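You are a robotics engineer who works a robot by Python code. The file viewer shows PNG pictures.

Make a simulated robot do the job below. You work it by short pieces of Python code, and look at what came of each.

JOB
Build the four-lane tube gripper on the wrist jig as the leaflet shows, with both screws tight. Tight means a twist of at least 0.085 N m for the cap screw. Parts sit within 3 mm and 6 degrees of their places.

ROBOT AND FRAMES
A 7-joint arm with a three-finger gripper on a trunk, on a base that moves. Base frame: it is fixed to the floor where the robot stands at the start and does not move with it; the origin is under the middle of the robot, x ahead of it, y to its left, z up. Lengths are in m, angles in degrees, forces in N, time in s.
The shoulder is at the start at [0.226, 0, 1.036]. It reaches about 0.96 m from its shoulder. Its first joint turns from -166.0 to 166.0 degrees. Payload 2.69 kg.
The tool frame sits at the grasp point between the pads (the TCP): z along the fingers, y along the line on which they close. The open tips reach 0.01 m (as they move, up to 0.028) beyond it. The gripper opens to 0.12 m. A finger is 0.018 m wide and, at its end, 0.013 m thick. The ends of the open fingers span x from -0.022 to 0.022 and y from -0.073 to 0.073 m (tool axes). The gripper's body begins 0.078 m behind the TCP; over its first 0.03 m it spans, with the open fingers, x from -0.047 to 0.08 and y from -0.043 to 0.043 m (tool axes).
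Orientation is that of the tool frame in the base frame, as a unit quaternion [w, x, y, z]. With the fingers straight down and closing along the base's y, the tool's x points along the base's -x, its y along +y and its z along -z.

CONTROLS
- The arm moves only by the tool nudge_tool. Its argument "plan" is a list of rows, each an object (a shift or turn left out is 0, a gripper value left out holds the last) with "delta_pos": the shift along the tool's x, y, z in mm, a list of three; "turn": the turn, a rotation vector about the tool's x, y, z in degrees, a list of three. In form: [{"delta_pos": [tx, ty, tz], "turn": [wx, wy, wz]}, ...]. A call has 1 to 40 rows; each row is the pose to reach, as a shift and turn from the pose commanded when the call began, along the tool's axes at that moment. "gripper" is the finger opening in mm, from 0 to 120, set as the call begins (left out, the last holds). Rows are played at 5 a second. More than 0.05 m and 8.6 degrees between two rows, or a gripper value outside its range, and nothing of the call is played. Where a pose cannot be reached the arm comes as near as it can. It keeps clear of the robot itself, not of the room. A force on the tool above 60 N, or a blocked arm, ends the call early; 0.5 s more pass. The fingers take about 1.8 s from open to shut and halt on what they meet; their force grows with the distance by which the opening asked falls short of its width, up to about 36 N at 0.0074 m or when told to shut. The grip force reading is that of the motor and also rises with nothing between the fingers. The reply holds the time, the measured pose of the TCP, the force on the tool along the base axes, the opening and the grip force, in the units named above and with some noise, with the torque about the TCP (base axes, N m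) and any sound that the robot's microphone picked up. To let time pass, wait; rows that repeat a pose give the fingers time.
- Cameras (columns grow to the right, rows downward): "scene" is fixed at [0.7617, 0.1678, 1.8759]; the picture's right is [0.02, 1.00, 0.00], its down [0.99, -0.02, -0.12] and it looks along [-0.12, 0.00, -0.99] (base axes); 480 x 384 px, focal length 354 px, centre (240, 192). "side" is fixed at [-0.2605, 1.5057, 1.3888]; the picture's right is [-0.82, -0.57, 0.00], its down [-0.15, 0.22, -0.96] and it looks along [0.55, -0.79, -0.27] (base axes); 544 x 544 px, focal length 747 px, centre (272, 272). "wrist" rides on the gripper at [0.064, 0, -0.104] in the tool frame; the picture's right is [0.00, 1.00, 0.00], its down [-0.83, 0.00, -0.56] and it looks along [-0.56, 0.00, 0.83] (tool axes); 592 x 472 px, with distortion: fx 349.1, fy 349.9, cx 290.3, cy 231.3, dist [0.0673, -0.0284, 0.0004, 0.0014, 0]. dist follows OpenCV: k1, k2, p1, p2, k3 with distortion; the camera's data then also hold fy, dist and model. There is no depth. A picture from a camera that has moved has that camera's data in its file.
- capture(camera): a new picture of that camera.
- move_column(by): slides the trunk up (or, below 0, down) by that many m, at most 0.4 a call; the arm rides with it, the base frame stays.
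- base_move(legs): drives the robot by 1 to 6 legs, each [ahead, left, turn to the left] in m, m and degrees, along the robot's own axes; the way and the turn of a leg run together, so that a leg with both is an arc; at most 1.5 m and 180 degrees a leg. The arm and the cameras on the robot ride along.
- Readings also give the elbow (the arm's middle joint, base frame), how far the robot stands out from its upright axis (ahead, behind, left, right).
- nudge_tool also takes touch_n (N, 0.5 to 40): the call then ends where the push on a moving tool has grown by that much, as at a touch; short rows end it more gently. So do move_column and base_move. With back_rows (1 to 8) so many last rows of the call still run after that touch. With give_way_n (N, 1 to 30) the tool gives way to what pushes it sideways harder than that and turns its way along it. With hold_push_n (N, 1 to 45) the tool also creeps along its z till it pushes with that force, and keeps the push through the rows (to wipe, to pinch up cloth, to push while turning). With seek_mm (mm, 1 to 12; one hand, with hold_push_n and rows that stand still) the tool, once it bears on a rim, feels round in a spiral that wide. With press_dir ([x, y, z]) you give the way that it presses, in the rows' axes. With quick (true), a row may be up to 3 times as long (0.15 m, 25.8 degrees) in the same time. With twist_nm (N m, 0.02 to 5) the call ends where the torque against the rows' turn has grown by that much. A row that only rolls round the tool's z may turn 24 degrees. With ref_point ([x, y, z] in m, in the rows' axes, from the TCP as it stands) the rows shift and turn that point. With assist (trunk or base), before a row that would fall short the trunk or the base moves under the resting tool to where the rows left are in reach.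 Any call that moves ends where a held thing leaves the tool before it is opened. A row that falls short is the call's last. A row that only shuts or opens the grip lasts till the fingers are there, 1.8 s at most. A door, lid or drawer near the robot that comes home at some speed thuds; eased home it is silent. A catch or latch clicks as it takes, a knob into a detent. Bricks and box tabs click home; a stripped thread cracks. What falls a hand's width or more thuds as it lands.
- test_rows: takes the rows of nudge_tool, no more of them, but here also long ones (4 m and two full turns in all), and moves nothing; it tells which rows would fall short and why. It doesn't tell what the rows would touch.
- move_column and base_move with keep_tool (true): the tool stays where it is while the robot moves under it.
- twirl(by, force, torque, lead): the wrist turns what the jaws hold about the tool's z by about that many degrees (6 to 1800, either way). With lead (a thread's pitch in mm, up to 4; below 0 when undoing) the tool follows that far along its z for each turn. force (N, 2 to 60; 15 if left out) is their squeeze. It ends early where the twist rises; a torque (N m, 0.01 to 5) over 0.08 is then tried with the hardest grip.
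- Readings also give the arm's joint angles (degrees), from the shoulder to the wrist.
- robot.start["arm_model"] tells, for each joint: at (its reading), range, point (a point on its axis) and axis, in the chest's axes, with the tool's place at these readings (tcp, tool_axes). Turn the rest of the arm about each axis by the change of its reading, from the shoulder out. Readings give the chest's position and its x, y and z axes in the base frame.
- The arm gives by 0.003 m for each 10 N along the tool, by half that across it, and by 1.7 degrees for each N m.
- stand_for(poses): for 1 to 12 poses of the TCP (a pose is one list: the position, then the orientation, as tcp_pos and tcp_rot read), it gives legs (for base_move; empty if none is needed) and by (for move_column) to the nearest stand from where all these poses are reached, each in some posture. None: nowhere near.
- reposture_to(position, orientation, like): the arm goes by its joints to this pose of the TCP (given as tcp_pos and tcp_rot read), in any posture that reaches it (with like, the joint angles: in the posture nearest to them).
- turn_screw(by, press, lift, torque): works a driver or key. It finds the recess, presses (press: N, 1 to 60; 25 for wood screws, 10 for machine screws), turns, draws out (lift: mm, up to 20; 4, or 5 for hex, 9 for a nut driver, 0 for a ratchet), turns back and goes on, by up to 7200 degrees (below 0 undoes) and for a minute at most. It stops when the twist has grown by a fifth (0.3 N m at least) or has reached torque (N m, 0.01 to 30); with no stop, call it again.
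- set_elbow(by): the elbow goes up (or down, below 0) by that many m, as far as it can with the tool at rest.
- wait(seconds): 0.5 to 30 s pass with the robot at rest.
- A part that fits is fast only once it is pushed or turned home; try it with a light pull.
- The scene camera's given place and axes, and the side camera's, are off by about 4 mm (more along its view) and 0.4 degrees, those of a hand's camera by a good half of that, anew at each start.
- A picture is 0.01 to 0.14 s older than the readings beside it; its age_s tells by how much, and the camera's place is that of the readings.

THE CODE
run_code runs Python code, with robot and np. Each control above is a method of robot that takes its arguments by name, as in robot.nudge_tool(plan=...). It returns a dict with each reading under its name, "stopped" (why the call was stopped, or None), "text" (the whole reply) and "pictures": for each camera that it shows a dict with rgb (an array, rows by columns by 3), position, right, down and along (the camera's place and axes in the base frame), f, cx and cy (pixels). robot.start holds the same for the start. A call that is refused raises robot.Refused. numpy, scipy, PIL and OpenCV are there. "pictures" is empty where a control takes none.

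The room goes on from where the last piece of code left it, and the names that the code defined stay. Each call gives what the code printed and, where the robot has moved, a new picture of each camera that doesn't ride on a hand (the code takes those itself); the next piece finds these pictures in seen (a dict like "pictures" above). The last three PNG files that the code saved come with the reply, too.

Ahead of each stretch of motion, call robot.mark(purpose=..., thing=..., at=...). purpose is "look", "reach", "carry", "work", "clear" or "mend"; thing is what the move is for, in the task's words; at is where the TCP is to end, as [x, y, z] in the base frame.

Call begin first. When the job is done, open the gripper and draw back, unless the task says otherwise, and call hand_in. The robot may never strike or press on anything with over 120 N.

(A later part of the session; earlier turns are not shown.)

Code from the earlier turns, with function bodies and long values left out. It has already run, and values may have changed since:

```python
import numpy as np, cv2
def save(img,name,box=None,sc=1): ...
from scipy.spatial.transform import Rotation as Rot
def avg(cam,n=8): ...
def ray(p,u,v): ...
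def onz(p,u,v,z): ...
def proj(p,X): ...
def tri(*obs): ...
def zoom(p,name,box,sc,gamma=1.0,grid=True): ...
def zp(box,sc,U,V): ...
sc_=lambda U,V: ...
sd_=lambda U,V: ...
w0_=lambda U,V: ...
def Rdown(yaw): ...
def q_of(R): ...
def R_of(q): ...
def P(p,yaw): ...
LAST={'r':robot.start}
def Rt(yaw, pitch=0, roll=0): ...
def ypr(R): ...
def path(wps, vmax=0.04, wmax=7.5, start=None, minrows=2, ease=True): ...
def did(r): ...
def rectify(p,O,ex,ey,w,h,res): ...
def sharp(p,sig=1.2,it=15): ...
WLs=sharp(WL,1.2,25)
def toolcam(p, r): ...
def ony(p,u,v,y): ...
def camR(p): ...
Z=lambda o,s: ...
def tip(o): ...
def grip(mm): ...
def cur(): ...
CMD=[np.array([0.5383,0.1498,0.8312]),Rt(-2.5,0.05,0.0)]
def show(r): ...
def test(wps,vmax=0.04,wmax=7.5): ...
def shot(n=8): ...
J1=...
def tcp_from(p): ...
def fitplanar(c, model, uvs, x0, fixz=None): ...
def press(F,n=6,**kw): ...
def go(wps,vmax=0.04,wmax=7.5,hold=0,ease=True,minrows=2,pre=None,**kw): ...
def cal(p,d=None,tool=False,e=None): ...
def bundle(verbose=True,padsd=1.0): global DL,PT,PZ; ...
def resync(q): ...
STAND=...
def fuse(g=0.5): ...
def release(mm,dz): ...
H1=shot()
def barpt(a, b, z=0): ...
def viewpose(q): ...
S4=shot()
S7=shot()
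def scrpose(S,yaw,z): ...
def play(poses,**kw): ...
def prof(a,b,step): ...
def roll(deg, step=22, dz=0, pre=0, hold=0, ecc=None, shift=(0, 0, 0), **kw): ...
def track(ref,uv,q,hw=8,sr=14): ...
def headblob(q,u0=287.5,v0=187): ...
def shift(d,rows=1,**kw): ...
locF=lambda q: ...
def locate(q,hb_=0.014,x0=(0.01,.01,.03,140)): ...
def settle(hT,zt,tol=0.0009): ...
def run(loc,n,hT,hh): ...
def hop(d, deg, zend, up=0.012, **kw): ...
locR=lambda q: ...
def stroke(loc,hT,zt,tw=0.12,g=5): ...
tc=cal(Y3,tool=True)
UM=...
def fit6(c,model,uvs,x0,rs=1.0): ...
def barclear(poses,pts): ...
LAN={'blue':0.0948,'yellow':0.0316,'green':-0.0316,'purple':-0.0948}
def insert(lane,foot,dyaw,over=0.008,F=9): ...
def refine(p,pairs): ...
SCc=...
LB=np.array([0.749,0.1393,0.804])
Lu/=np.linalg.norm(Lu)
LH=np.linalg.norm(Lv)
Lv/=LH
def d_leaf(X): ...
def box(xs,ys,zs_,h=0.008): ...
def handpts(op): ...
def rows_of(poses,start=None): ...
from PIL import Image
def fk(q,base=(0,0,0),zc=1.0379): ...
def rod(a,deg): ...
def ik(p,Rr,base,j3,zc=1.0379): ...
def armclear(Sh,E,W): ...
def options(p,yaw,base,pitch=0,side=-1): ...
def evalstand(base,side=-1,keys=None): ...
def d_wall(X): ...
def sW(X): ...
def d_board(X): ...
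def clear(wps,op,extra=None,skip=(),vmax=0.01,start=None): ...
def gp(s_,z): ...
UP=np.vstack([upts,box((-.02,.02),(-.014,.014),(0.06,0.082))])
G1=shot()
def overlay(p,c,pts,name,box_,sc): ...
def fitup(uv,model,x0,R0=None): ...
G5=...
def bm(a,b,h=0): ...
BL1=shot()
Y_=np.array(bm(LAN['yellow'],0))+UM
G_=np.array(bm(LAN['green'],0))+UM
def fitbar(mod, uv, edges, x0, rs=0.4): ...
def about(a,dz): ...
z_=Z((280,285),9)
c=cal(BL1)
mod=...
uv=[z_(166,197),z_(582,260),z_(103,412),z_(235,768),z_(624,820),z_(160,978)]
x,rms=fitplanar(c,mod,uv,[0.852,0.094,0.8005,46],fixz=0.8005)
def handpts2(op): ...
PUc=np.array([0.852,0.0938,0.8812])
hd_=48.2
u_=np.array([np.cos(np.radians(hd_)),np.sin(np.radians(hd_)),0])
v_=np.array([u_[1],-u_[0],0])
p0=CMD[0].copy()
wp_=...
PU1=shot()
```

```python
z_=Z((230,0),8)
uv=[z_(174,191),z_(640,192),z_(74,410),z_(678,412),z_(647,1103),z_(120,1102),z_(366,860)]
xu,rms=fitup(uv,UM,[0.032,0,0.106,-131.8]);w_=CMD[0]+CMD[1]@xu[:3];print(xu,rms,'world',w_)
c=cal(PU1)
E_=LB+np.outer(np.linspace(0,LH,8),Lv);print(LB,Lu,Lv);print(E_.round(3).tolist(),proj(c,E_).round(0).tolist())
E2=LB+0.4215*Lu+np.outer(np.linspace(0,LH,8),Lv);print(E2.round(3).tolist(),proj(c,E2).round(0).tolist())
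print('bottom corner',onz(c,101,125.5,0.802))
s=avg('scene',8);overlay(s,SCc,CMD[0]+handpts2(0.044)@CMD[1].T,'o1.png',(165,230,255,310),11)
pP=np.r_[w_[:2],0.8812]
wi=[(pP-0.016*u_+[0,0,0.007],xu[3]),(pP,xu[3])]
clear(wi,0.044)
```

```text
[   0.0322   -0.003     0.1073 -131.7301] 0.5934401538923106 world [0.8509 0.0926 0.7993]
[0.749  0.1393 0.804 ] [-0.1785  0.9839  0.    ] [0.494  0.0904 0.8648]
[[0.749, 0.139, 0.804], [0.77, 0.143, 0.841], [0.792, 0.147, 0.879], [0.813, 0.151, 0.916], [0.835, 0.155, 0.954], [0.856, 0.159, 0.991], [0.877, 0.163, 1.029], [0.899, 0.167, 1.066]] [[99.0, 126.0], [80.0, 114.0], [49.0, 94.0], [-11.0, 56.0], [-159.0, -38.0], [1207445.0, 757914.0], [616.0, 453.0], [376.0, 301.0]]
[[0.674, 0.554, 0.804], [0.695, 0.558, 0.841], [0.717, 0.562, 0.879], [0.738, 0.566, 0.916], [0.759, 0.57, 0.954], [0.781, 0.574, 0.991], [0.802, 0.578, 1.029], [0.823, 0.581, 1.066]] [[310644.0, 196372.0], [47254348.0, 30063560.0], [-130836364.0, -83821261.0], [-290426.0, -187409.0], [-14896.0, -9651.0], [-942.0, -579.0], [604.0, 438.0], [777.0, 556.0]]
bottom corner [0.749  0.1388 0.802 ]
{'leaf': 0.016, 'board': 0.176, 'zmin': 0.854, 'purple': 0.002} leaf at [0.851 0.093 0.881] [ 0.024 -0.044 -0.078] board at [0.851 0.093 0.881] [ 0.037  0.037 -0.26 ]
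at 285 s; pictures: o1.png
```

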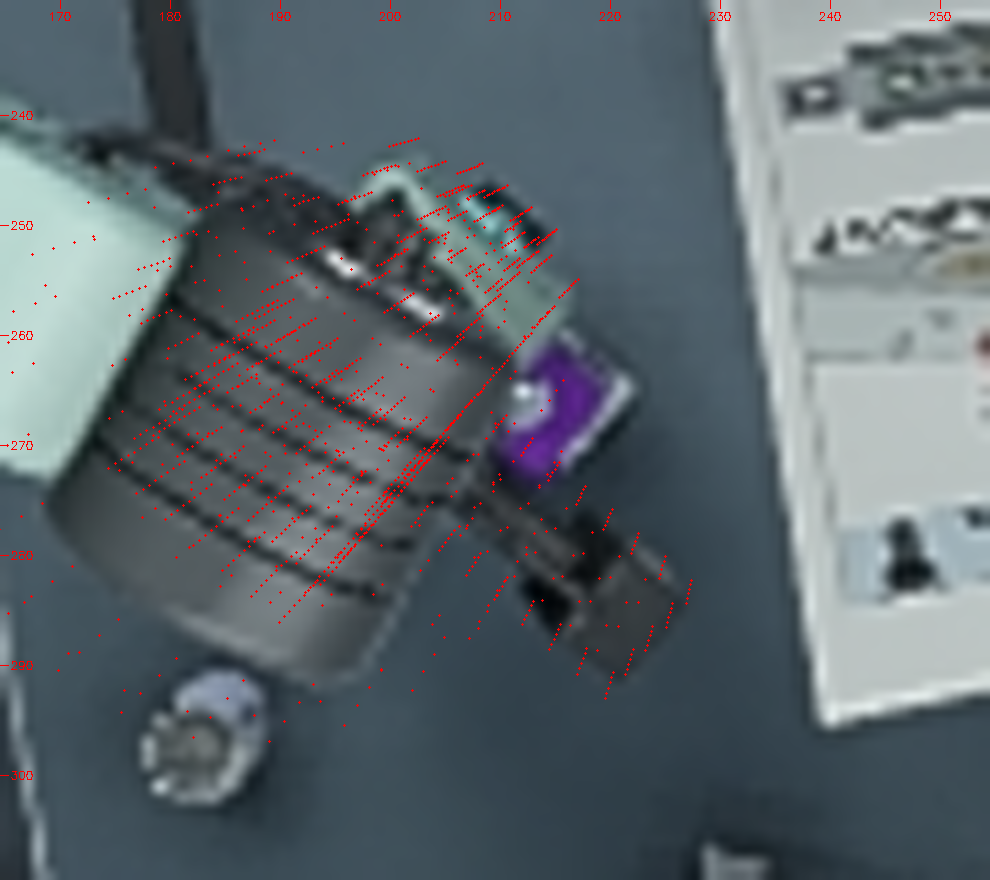

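```python
r=go(wi,vmax=0.012)
assert not r['stopped']
PU2=shot();t_,m_=track(G5,(284.3,222.5),PU2,hw=20,sr=12);print('spigot',t_,m_)
zoom(PU2,'a.png',(225,90,345,260),5,gamma=0.7)
assert abs(t_[0]-284)<7 and abs(t_[1]-223)<9 and m_>0.4
r=grip(17)
PU3=shot(); zoom(PU3,'pu3.png',(225,90,345,260),6,gamma=0.7)
```

```text
t 286.9 p [0.8524 0.0944 0.8806] ypr [-131.84    0.1    -0.05] | p-cmd [ 1.5  1.8 -0.6] [-0.11  0.1  -0.05] F [-0.5, 0.0, 0.4] T [-0.03, 0.0, -0.02] open 0.0444 gf 0.0 
   J [54.5, 100.6, -84.0, 116.4, -77.7, 90.7, 14.5] elb [0.6565, -0.2122, 1.106] stopped: None
    ["joints allow a turn about the tool's z of: [160.0, -180.0]"]
cam-derived minus reading [-1.8 -0.6  1.8] [ 0.01 -0.05  0.  ]
spigot [285.2919 225.8273] 0.30031192
Traceback (most recent call last):
  File "code129", line 5, in <module>
    assert abs(t_[0]-284)<7 and abs(t_[1]-223)<9 and m_>0.4
           ^^^^^^^^^^^^^^^^^^^^^^^^^^^^^^^^^^^^^^^^^^^^^^^^
AssertionError
at 287 s; pictures: scene, side, a.png
```

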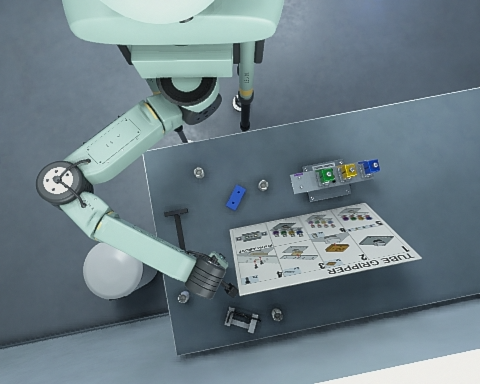

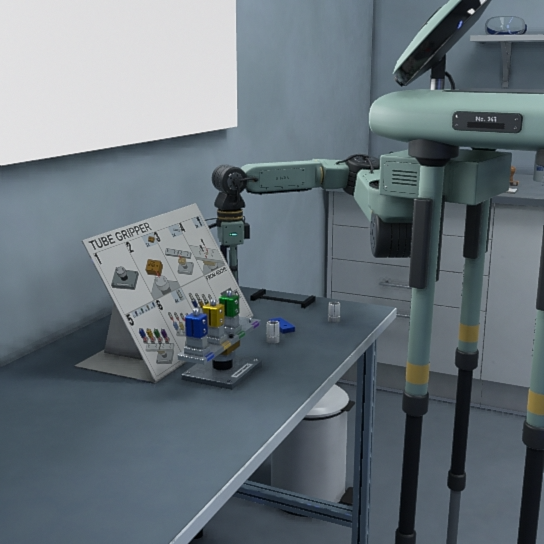

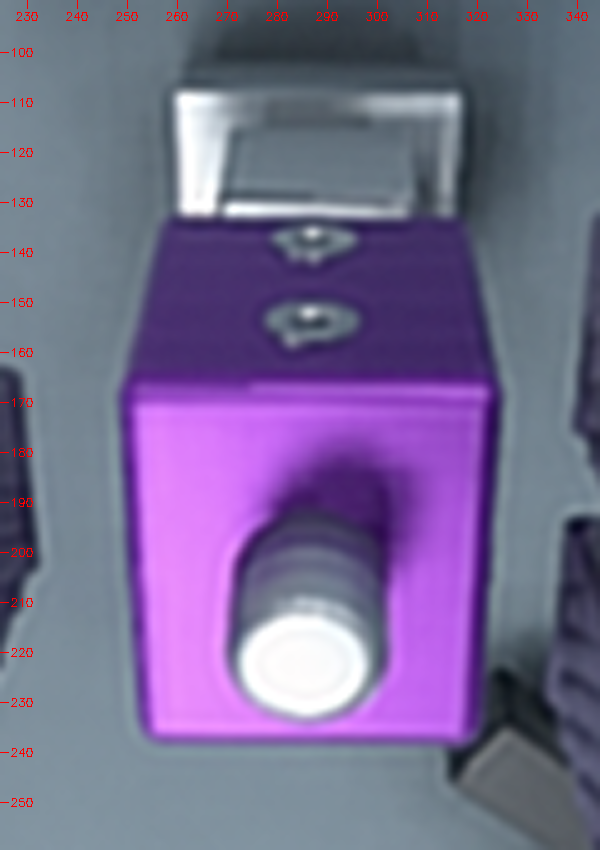

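```python
r=grip(17)
PU3=shot(); zoom(PU3,'pu3.png',(225,90,345,260),6,gamma=0.9)
pl=barpt(LAN['purple'],0)+[0,0,0.0965];p0=CMD[0].copy();y0=LAST['yaw']
wc=[(p0-0.004*u_+[0,0,0.008],y0),(p0-0.035*u_+0.003*v_+[0,0,0.026],y0),(p0-0.095*u_+0.006*v_+[0,0,0.07],-137),((0.69,0.16,0.99),-152),(pl+[0.012,-0.04,0.028],-166),(pl,-170.1)]
ok=test(wc,vmax=0.03);clear(wc,0.028,extra=UP,skip=('purple',))
```

```text
t 287.9 p [0.8525 0.0943 0.8807] ypr [-131.84    0.15    0.06] | p-cmd [ 1.6  1.7 -0.5] [-0.11  0.15  0.06] F [-0.1, 0.7, 0.2] T [-0.03, -0.06, 0.02] open 0.0279 gf 35.7 
   J [54.5, 100.6, -84.0, 116.4, -77.8, 90.7, 14.5] elb [0.6565, -0.2122, 1.106] stopped: None
    ['mean force: [0.11, -0.05, 0.07]', "joints allow a turn about the tool's z of: [160.0, -180.0]"]
cam-derived minus reading [-1.8 -0.6  1.8] [ 0.01 -0.12 -0.07]
20 rows: every row is in reach
{'leaf': 0.015, 'board': 0.176, 'zmin': 0.803, 'green': 0.015} leaf at [0.842 0.082 0.897] [ 0.086 -0.013 -0.13 ] board at [0.85  0.092 0.885] [ 0.037  0.037 -0.26 ]
at 288 s; pictures: scene, side, pu3.png
```

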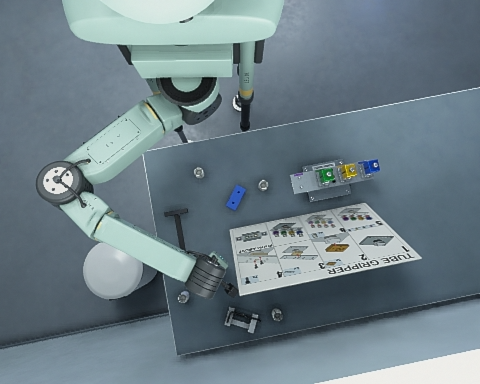

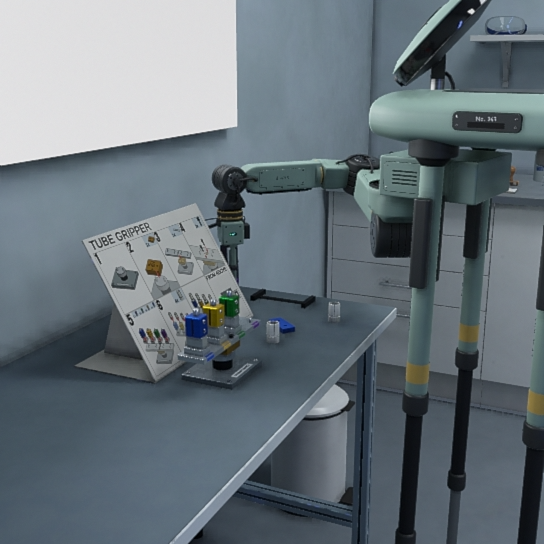

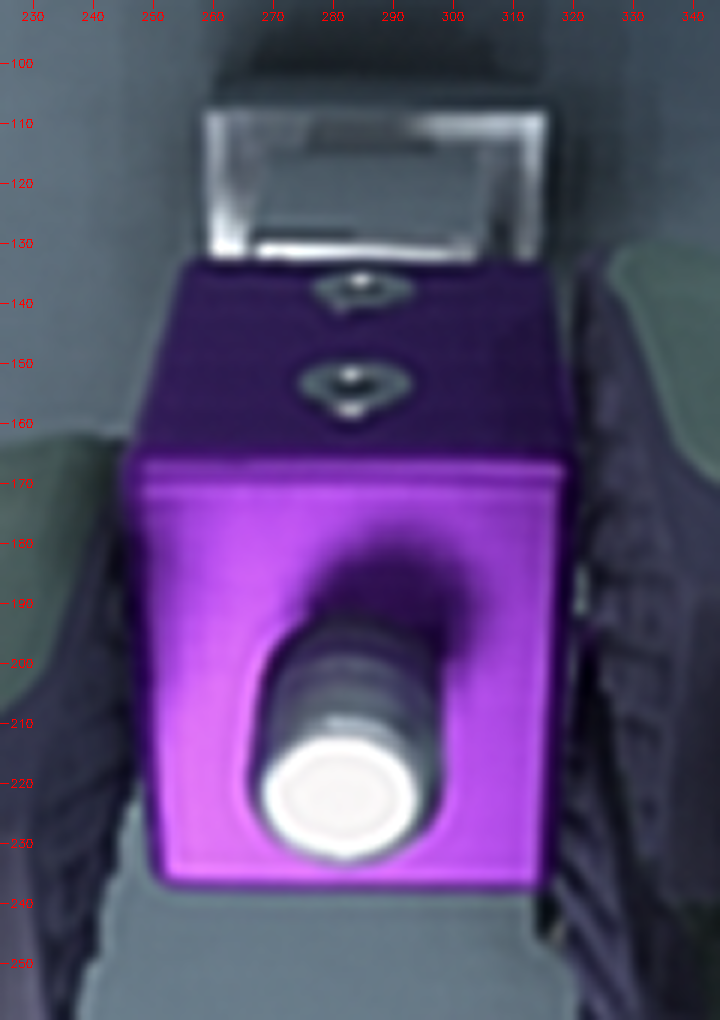

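```python
robot.mark(purpose='carry',thing='purple unit',at=[float(pl[0]),float(pl[1]),0.956])
r=go(wc,vmax=0.028); fuse(0.5)
PU4=shot(); zoom(PU4,'pu4.png',(0,0,480,300),2.6); zoom(PU4,'a.png',(225,60,355,260),6); zoom(PU4,'b.png',(0,65,200,240),5)
```

```text
t 292.4 p [0.6203 0.3464 0.9716] ypr [-170.02    0.24    0.09] | p-cmd [0.  2.3 0.9] [0.08 0.24 0.09] F [-0.7, -0.6, -1.8] T [-0.02, -0.01, 0.0] open 0.0279 gf 36.0 
   J [13.4, 109.6, -70.5, 126.2, -62.7, 93.3, 107.1] elb [0.7544, 0.013, 1.1713] stopped: None
    ["joints allow a turn about the tool's z of: [70.0, -280.0]"]
fused by [-0.5  1.9  0.3] -> [0.6198 0.346  0.971 ] [-170.07    0.03    0.03]
cam-derived minus reading [-1.8 -0.3 -0.4] [ 0.09 -0.25  0.03]
at 292 s; pictures: scene, side, pu4.png, a.png, b.png
```

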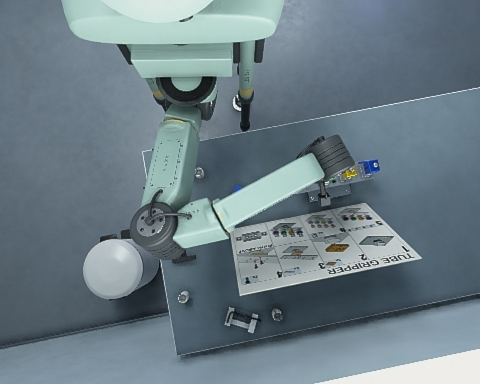

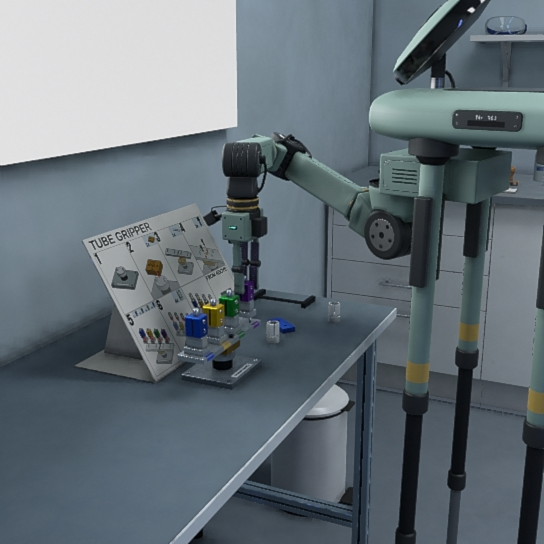

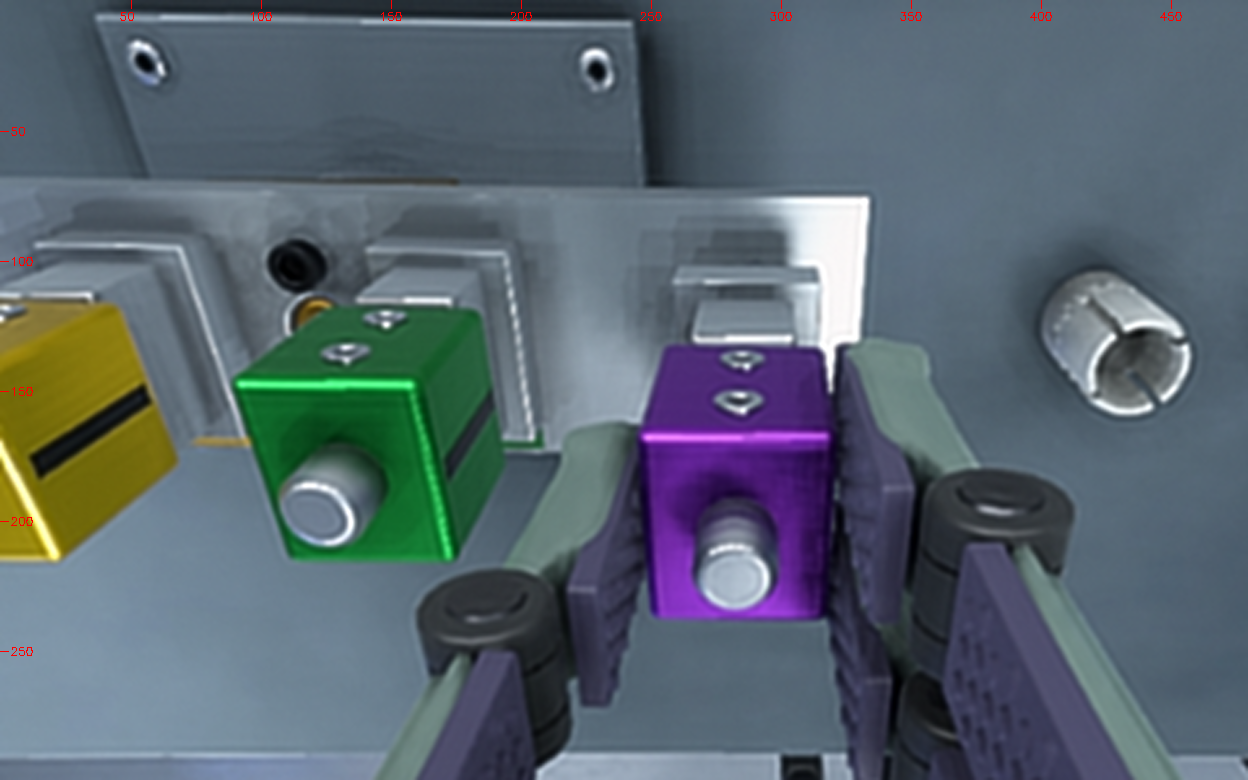

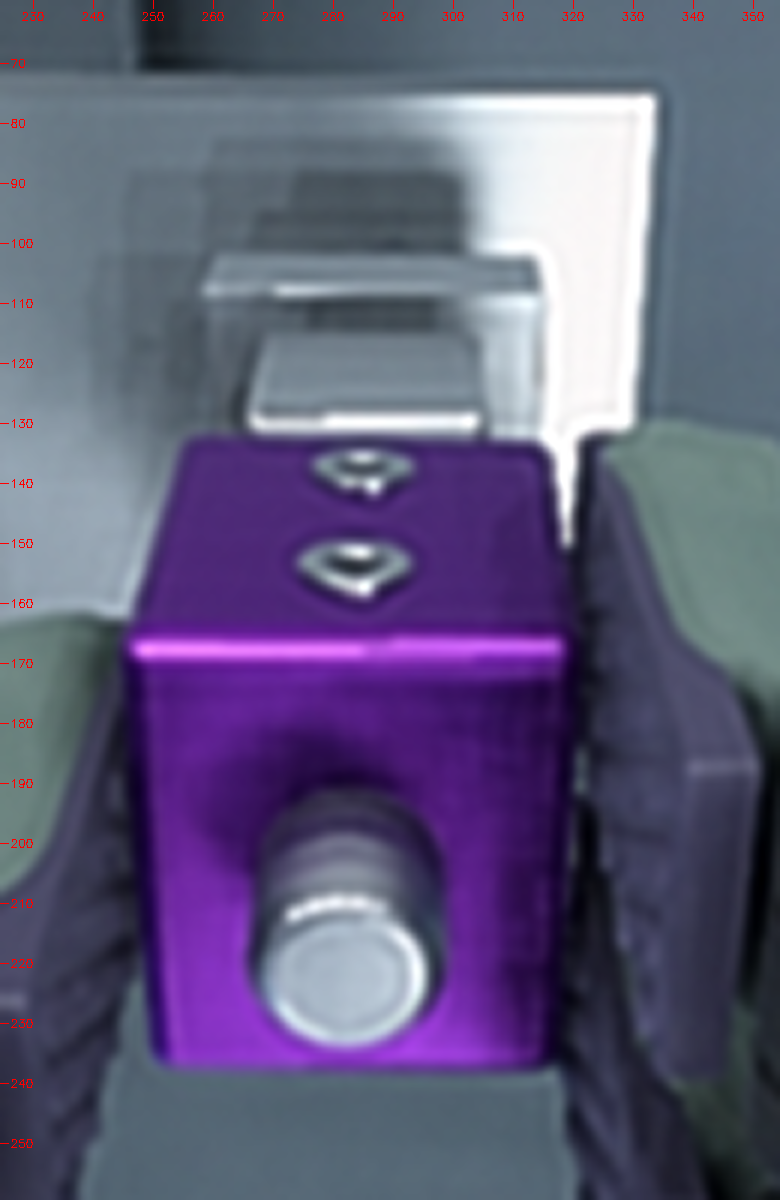

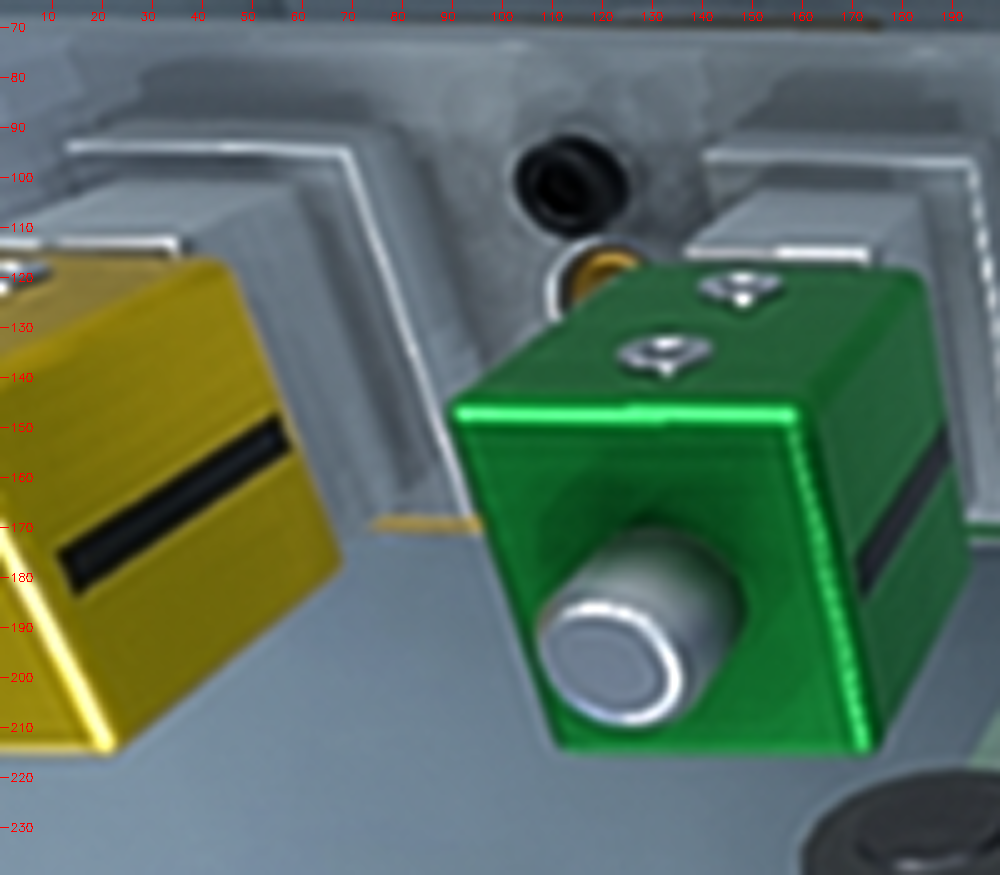

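```python
za_=Z((225,60),6);zb_=Z((0,65),5)
mod=[bm(-.118,-.028),Y_[0],Y_[1],Y_[4],G_[0],G_[1],G_[2],G_[3],G_[4],G_[5],G_[6]]
uv=[za_(655,96),zb_(64,146),zb_(348,151),zb_(117,753),zb_(702,155),zb_(973,163),zb_(448,405),zb_(803,409),zb_(876,754),zb_(557,753),zb_(610,664)]
ed=[(-.028,za_(420,96)),(-.028,zb_(520,46))]
xb,rms=fitbar(mod,uv,ed,[0,-0.095,0.096,0,0,0]);print(xb[:3]*1000,xb[3:],rms)
Rx=Rot.from_rotvec(xb[3:],degrees=True);lane=xb[:3]+Rx.apply(bm(LAN['purple'],0));print('lane',lane*1000)
print('world bar',CMD[0]+CMD[1]@xb[:3],ypr(CMD[1]@Rx.as_matrix()))
for z in (0.0955,0.0965,0.0975):
    print(z,'corner',(onz(tc,*za_(655,96),z)*1000).round(1),'edge',(onz(tc,*za_(420,96),z)*1000).round(1))
UuvP=[za_(203,289),za_(543,293),za_(122,643),za_(578,643),za_(558,1068),za_(153,1068),za_(343,978)]
hP,rms=fit6(tc,UM,UuvP,[0,0,0.08,0,0,0],rs=2);print(hP[:3]*1000,hP[3:],rms)
print('foot top corners',(onz(tc,*UuvP[0],0.0697)*1000).round(1),(onz(tc,*UuvP[1],0.0697)*1000).round(1))
print('foot bottom corners',(onz(tc,*za_(213,254),0.082)*1000).round(1),(onz(tc,*za_(538,256),0.082)*1000).round(1))
zf=Z((0,0),2.6);A_=onz(tc,*zf(145,61),0.16);B_=onz(tc,*zf(597,69),0.16);e_=B_-A_;print('jig angle',np.degrees(np.arctan2(-e_[0],e_[1])),(A_+B_)/2,np.linalg.norm(e_))
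```

```text
[0.1, 0.4, -0.1, -0.2, -0.2, -0.2, 1.1, 0.3, -0.6, 0.4, 0.3, -0.3, -1.5, -0.7, -0.8, -0.5, -0.1, 0.9, 0.7, 0.7, 1.1, -0.7, 0.6, -0.4]
[  0.4638 -92.7848  97.391 ] [-0.0634  0.0758 -0.2412] 0.6353768144031179
lane [ 0.8628  2.0143 97.2859]
world bar [0.6043 0.4374 0.8736] [-169.8267   -0.0468    0.0911]
0.0955 corner [29.5 24.8 95.5] edge [29.4  4.2 95.5]
0.0965 corner [29.3 25.  96.5] edge [29.2  4.3 96.5]
0.0975 corner [29.1 25.1 97.5] edge [29.   4.3 97.5]
[-0.5329  0.7144 83.7301] [-0.8385  0.7196 -0.4946] 0.6406262843524129
foot top corners [ 19.6 -13.3  69.7] [19.5 14.1 69.7]
foot bottom corners [ 19.3 -13.4  82. ] [19.4 14.4 82. ]
jig angle -0.27341659548987407 [ 0.0464 -0.093   0.16  ] 0.11049925356019116
at 292 s; pictures: none, as the robot has not moved
```

```python
robot.mark(purpose='work',thing='purple unit',at=[0.6214,0.3447,0.956])
r=insert(np.array([0.0010,0.0020,0.0970]),np.array([-0.00055,0.00055,0.082]),0.0,over=0.0055)
PU5=shot(); zoom(PU5,'pu5.png',(0,0,480,300),2.6)
d=avg('side',8); zoom(d,'sd.png',(165,270,275,390),9)
```

```text
went down 13.7 of 15.0
t 294.6 p [0.624  0.345  0.9573] ypr [-169.9     0.23   -0.02] | p-cmd [2.4 0.1 0. ] [ 0.17  0.2  -0.05] F [-0.7, -0.5, 0.2] T [0.08, 0.01, 0.06] open 0.0279 gf 35.4 
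   J [13.8, 108.4, -71.8, 127.2, -64.3, 92.5, 107.0] elb [0.7597, 0.0104, 1.1633] stopped: stopped in row 8: the force on the tool changed by as much as was asked; the commanded pose now lies on the row's line, as far along as the tool got
    ["joints allow a turn about the tool's z of: [70.0, -280.0]", 'heard: snap', "stopped in row 8: the force on the tool changed by as much as was asked; the commanded pose now lies on the row's line, as far along as the tool got"]
cam-derived minus reading [-3.8 -1.1  0.7] [-0.03 -0.19  0.03]
at 295 s; pictures: scene, side, pu5.png, sd.png
```

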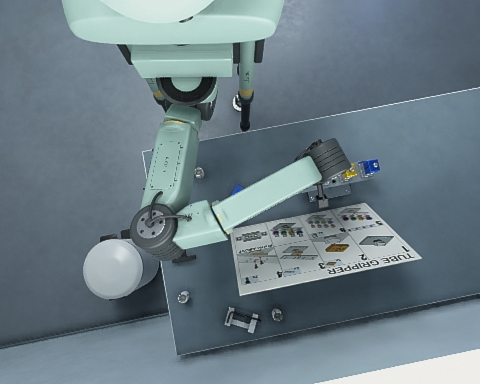

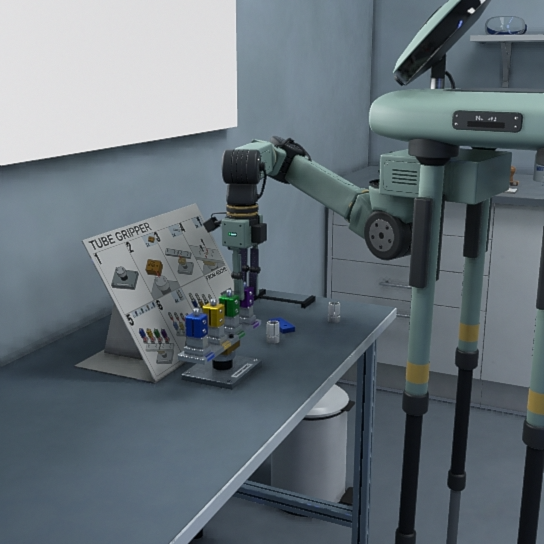

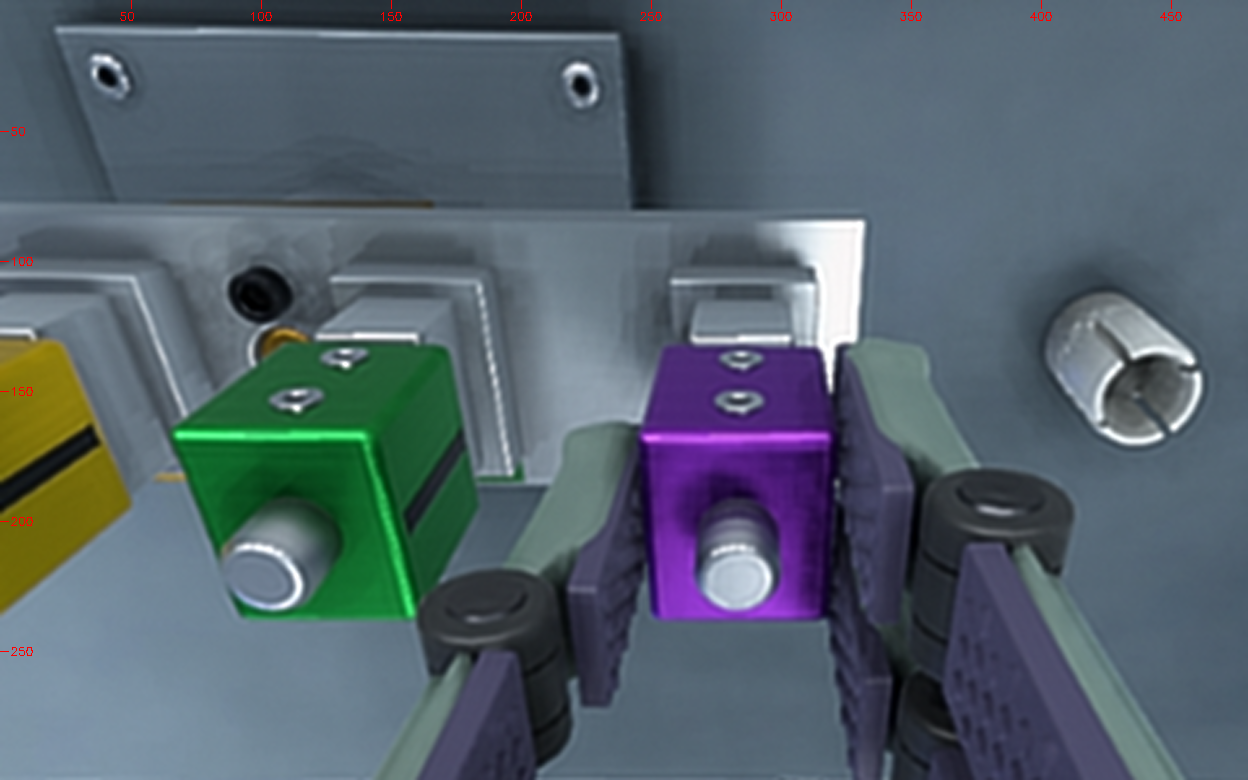

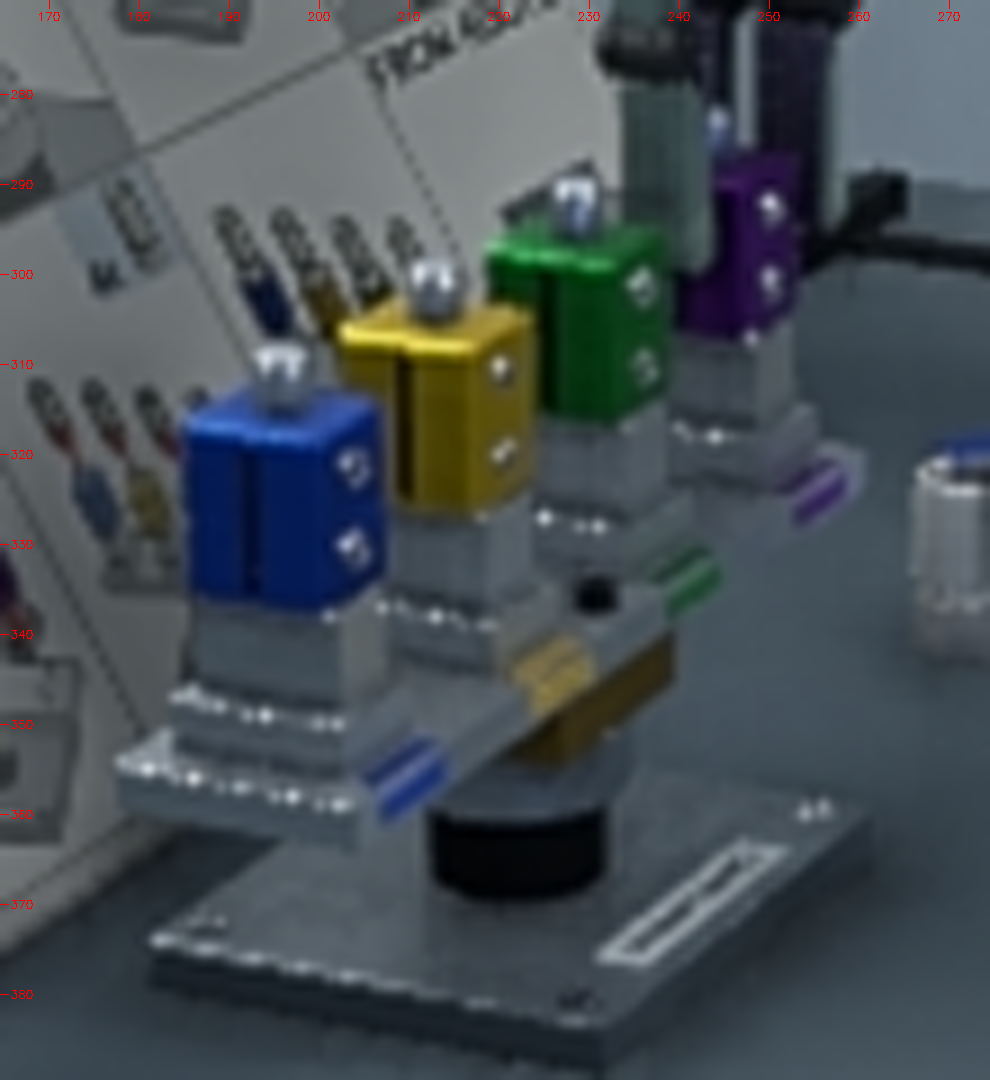

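```python
robot.mark(purpose='clear',thing='purple unit',at=[0.621,0.345,1.0])
r=grip(44); fuse(0.5)
STAND['purple']=(0.6208,0.3445,0.958)
zoom(PU1,'a.png',(475,35,592,135),9)
zoom(PU5,'b.png',(390,100,475,185),11)
zoom(G1,'c.png',(190,0,420,100),5.5)
```

```text
t 295.4 p [0.6251 0.3454 0.9591] ypr [-169.9     0.23   -0.02] | p-cmd [3.5 0.5 1.8] [ 0.17  0.2  -0.05] F [-0.5, 0.5, 0.8] T [0.01, 0.01, -0.01] open 0.0444 gf 0.1 
   J [13.7, 108.5, -71.8, 126.9, -64.3, 92.6, 106.9] elb [0.7594, 0.0096, 1.1611] stopped: None
    ['mean force: [-0.18, -0.65, 0.17]', "joints allow a turn about the tool's z of: [70.0, -280.0]"]
fused by [0.8 0.2 0.7] -> [0.6224 0.3451 0.958 ] [-170.03    0.06    0.02]
at 295 s; pictures: scene, side, a.png, b.png, c.png
```

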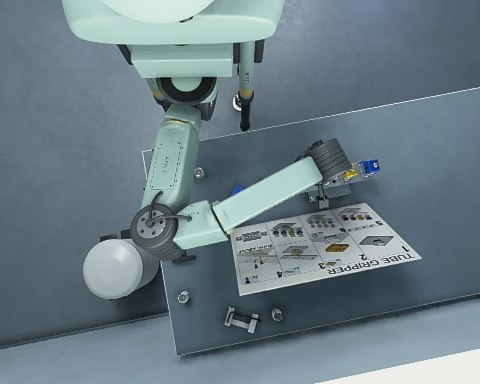

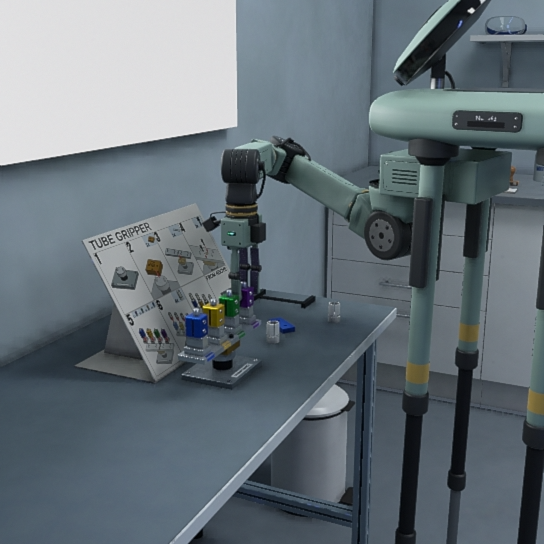

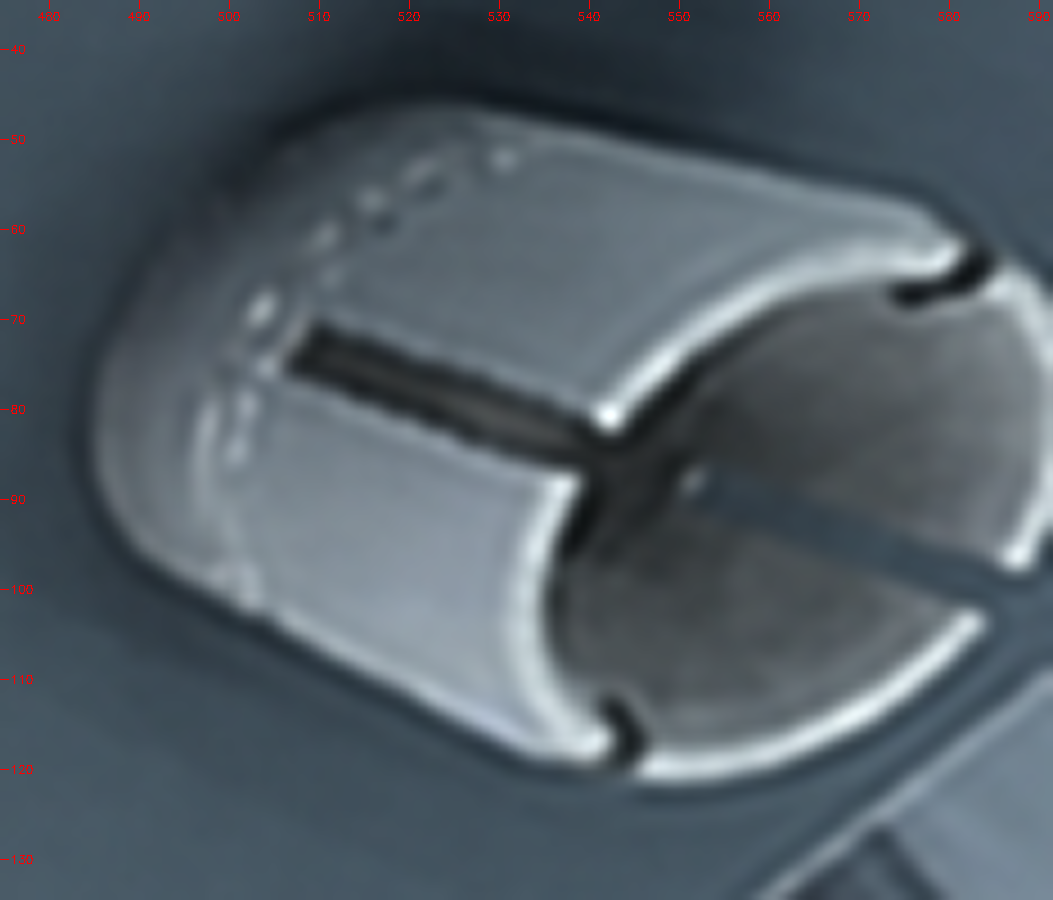

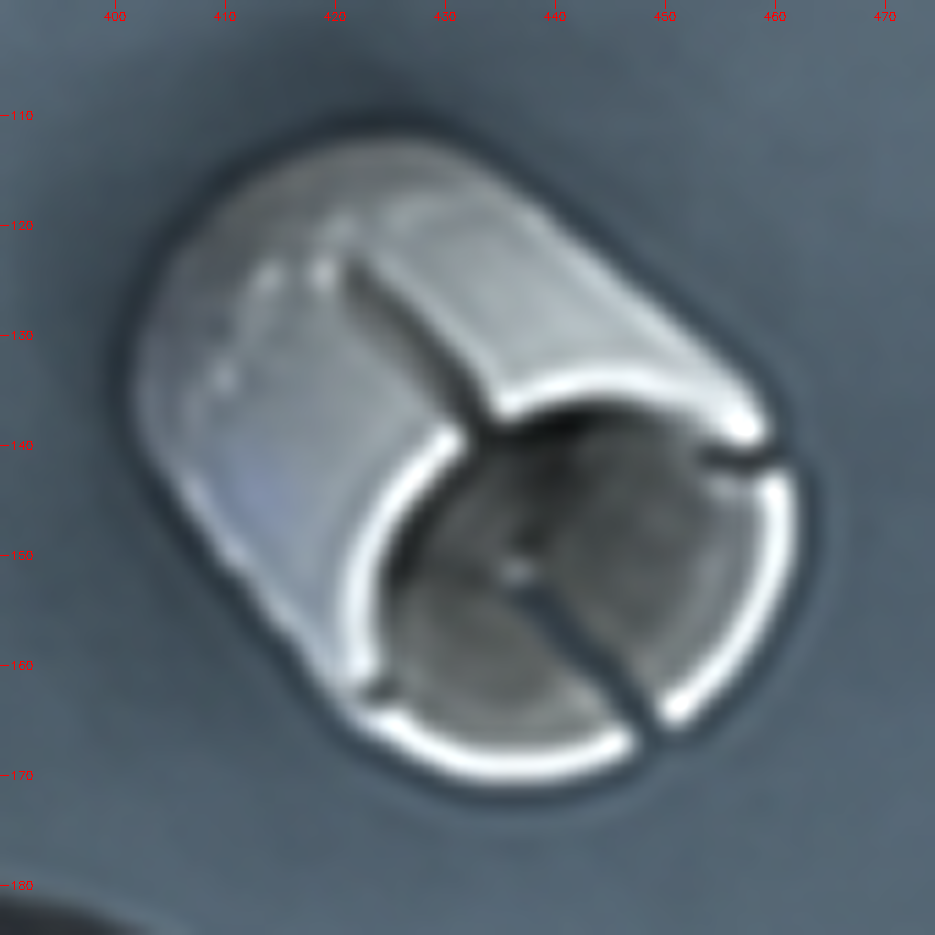

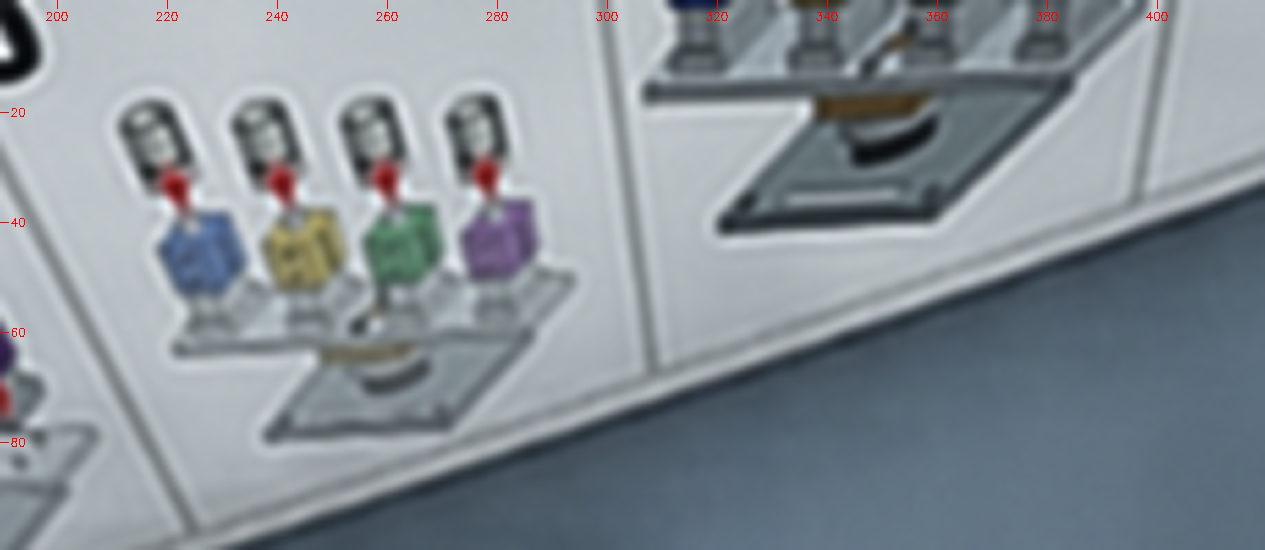

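```python
pics={k:v for k,v in globals().items() if isinstance(v,dict) and 'rgb' in v and 'dist' in v and k[0].isupper()}
LU0=LB+0.4215*Lu
for k,p in pics.items():
    out=[]
    for nm,a,b in [('top',0.055,0.07),('final',0.16,0.085),('six',0.265,0.09)]:
        X=LB+a*Lu+b*Lv;D_=X-np.array(p['position'])
        if D_@np.array(p['along'])<0.3*np.linalg.norm(D_): continue
        uv=proj(p,[X,X+0.01*Lu,X+0.01*Lv])
        if 0<uv[0,0]<592 and 0<uv[0,1]<400: out.append((nm,uv[0].round(0).tolist(),round(float(np.linalg.norm(uv[1]-uv[0])),1),round(float(np.linalg.norm(uv[2]-uv[0])),1)))
    if out: print(k,out)
```

```text
W0 [('top', [542.0, 290.0], 8.4, 8.2)]
WL [('top', [70.0, 102.0], 14.6, 14.4), ('final', [221.0, 125.0], 14.1, 14.2), ('six', [370.0, 132.0], 14.3, 14.3)]
WLs [('top', [70.0, 102.0], 14.6, 14.4), ('final', [221.0, 125.0], 14.1, 14.2), ('six', [370.0, 132.0], 14.3, 14.3)]
TC [('final', [275.0, 302.0], 7.3, 14.1), ('six', [290.0, 242.0], 3.1, 12.8)]
W0s [('top', [542.0, 290.0], 8.4, 8.2)]
J1 [('final', [489.0, 331.0], 11.7, 18.7), ('six', [570.0, 189.0], 22.2, 25.9)]
J2 [('six', [589.0, 305.0], 19.9, 30.6)]
B1 [('final', [53.0, 188.0], 97.7, 340.9)]
B2 [('top', [441.0, 253.0], 302.3, 1278.2)]
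B3 [('six', [582.0, 286.0], 19.7, 29.1)]
B4 [('six', [587.0, 292.0], 19.9, 29.9)]
H1 [('top', [442.0, 393.0], 7.7, 14.5), ('final', [499.0, 316.0], 12.3, 18.9), ('six', [584.0, 165.0], 23.5, 26.6)]
S4 [('final', [461.0, 377.0], 9.7, 17.6), ('six', [521.0, 264.0], 17.0, 22.8)]
S5 [('six', [543.0, 287.0], 18.2, 26.5)]
S6 [('six', [501.0, 309.0], 16.9, 23.2)]
S7 [('six', [493.0, 301.0], 16.4, 21.9)]
S8 [('six', [6.0, 262.0], 25.7, 27.0)]
S9 [('six', [10.0, 264.0], 25.6, 27.1)]
S10 [('six', [281.0, 386.0], 16.0, 19.0)]
S11 [('six', [18.0, 254.0], 25.0, 26.0)]
REF [('six', [18.0, 254.0], 25.0, 26.0)]
S13 [('top', [194.0, 381.0], 17.7, 22.5)]
S14 [('six', [29.0, 283.0], 20.4, 21.5)]
S15 [('top', [261.0, 221.0], 225.6, 258.7), ('six', [8.0, 306.0], 22.0, 24.1)]
S19 [('six', [397.0, 57.0], 35.1, 1052.2)]
S22 [('six', [11.0, 257.0], 25.0, 26.2)]
Y4 [('top', [585.0, 62.0], 58.4, 232.0)]
Y5 [('top', [367.0, 191.0], 104.5, 437.4)]
Y6 [('top', [308.0, 224.0], 117.4, 490.4)]
G1 [('six', [244.0, 22.0], 11.0, 10.1)]
G2 [('top', [523.0, 166.0], 10.4, 6.4), ('final', [426.0, 192.0], 10.0, 4.2), ('six', [328.0, 221.0], 9.5, 2.8)]
G3 [('final', [534.0, 389.0], 16.6, 11.1)]
G4 [('final', [535.0, 389.0], 16.7, 11.2)]
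BL4 [('final', [579.0, 42.0], 62.9, 267.6)]
BL5 [('final', [267.0, 250.0], 133.4, 619.4)]
BL6 [('final', [306.0, 225.0], 122.5, 575.7)]
at 295 s; pictures: none, as the robot has not moved
```

```python
O=LB+0.4215*Lu+0.15*Lv
a=rectify(WLs,O,-Lu,-Lv,0.4215,0.15,0.0003)
Image.fromarray(np.clip(a,0,255).astype(np.uint8)).save('a.png')
a=rectify(WLs,LB+0.21*Lu+0.14*Lv,-Lu,-Lv,0.21,0.12,0.00015)
Image.fromarray(np.clip(a,0,255).astype(np.uint8)).save('b.png')
ims=[rectify(p,LB+0.33*Lu+0.14*Lv,-Lu,-Lv,0.12,0.08,0.0002) for p in (J1,H1,S4,S7)]
a=np.vstack([np.hstack(ims[:2]),np.hstack(ims[2:])]);Image.fromarray(np.clip(a,0,255).astype(np.uint8)).save('c.png')
```

```text
at 295 s; pictures: a.png, b.png, c.png
```

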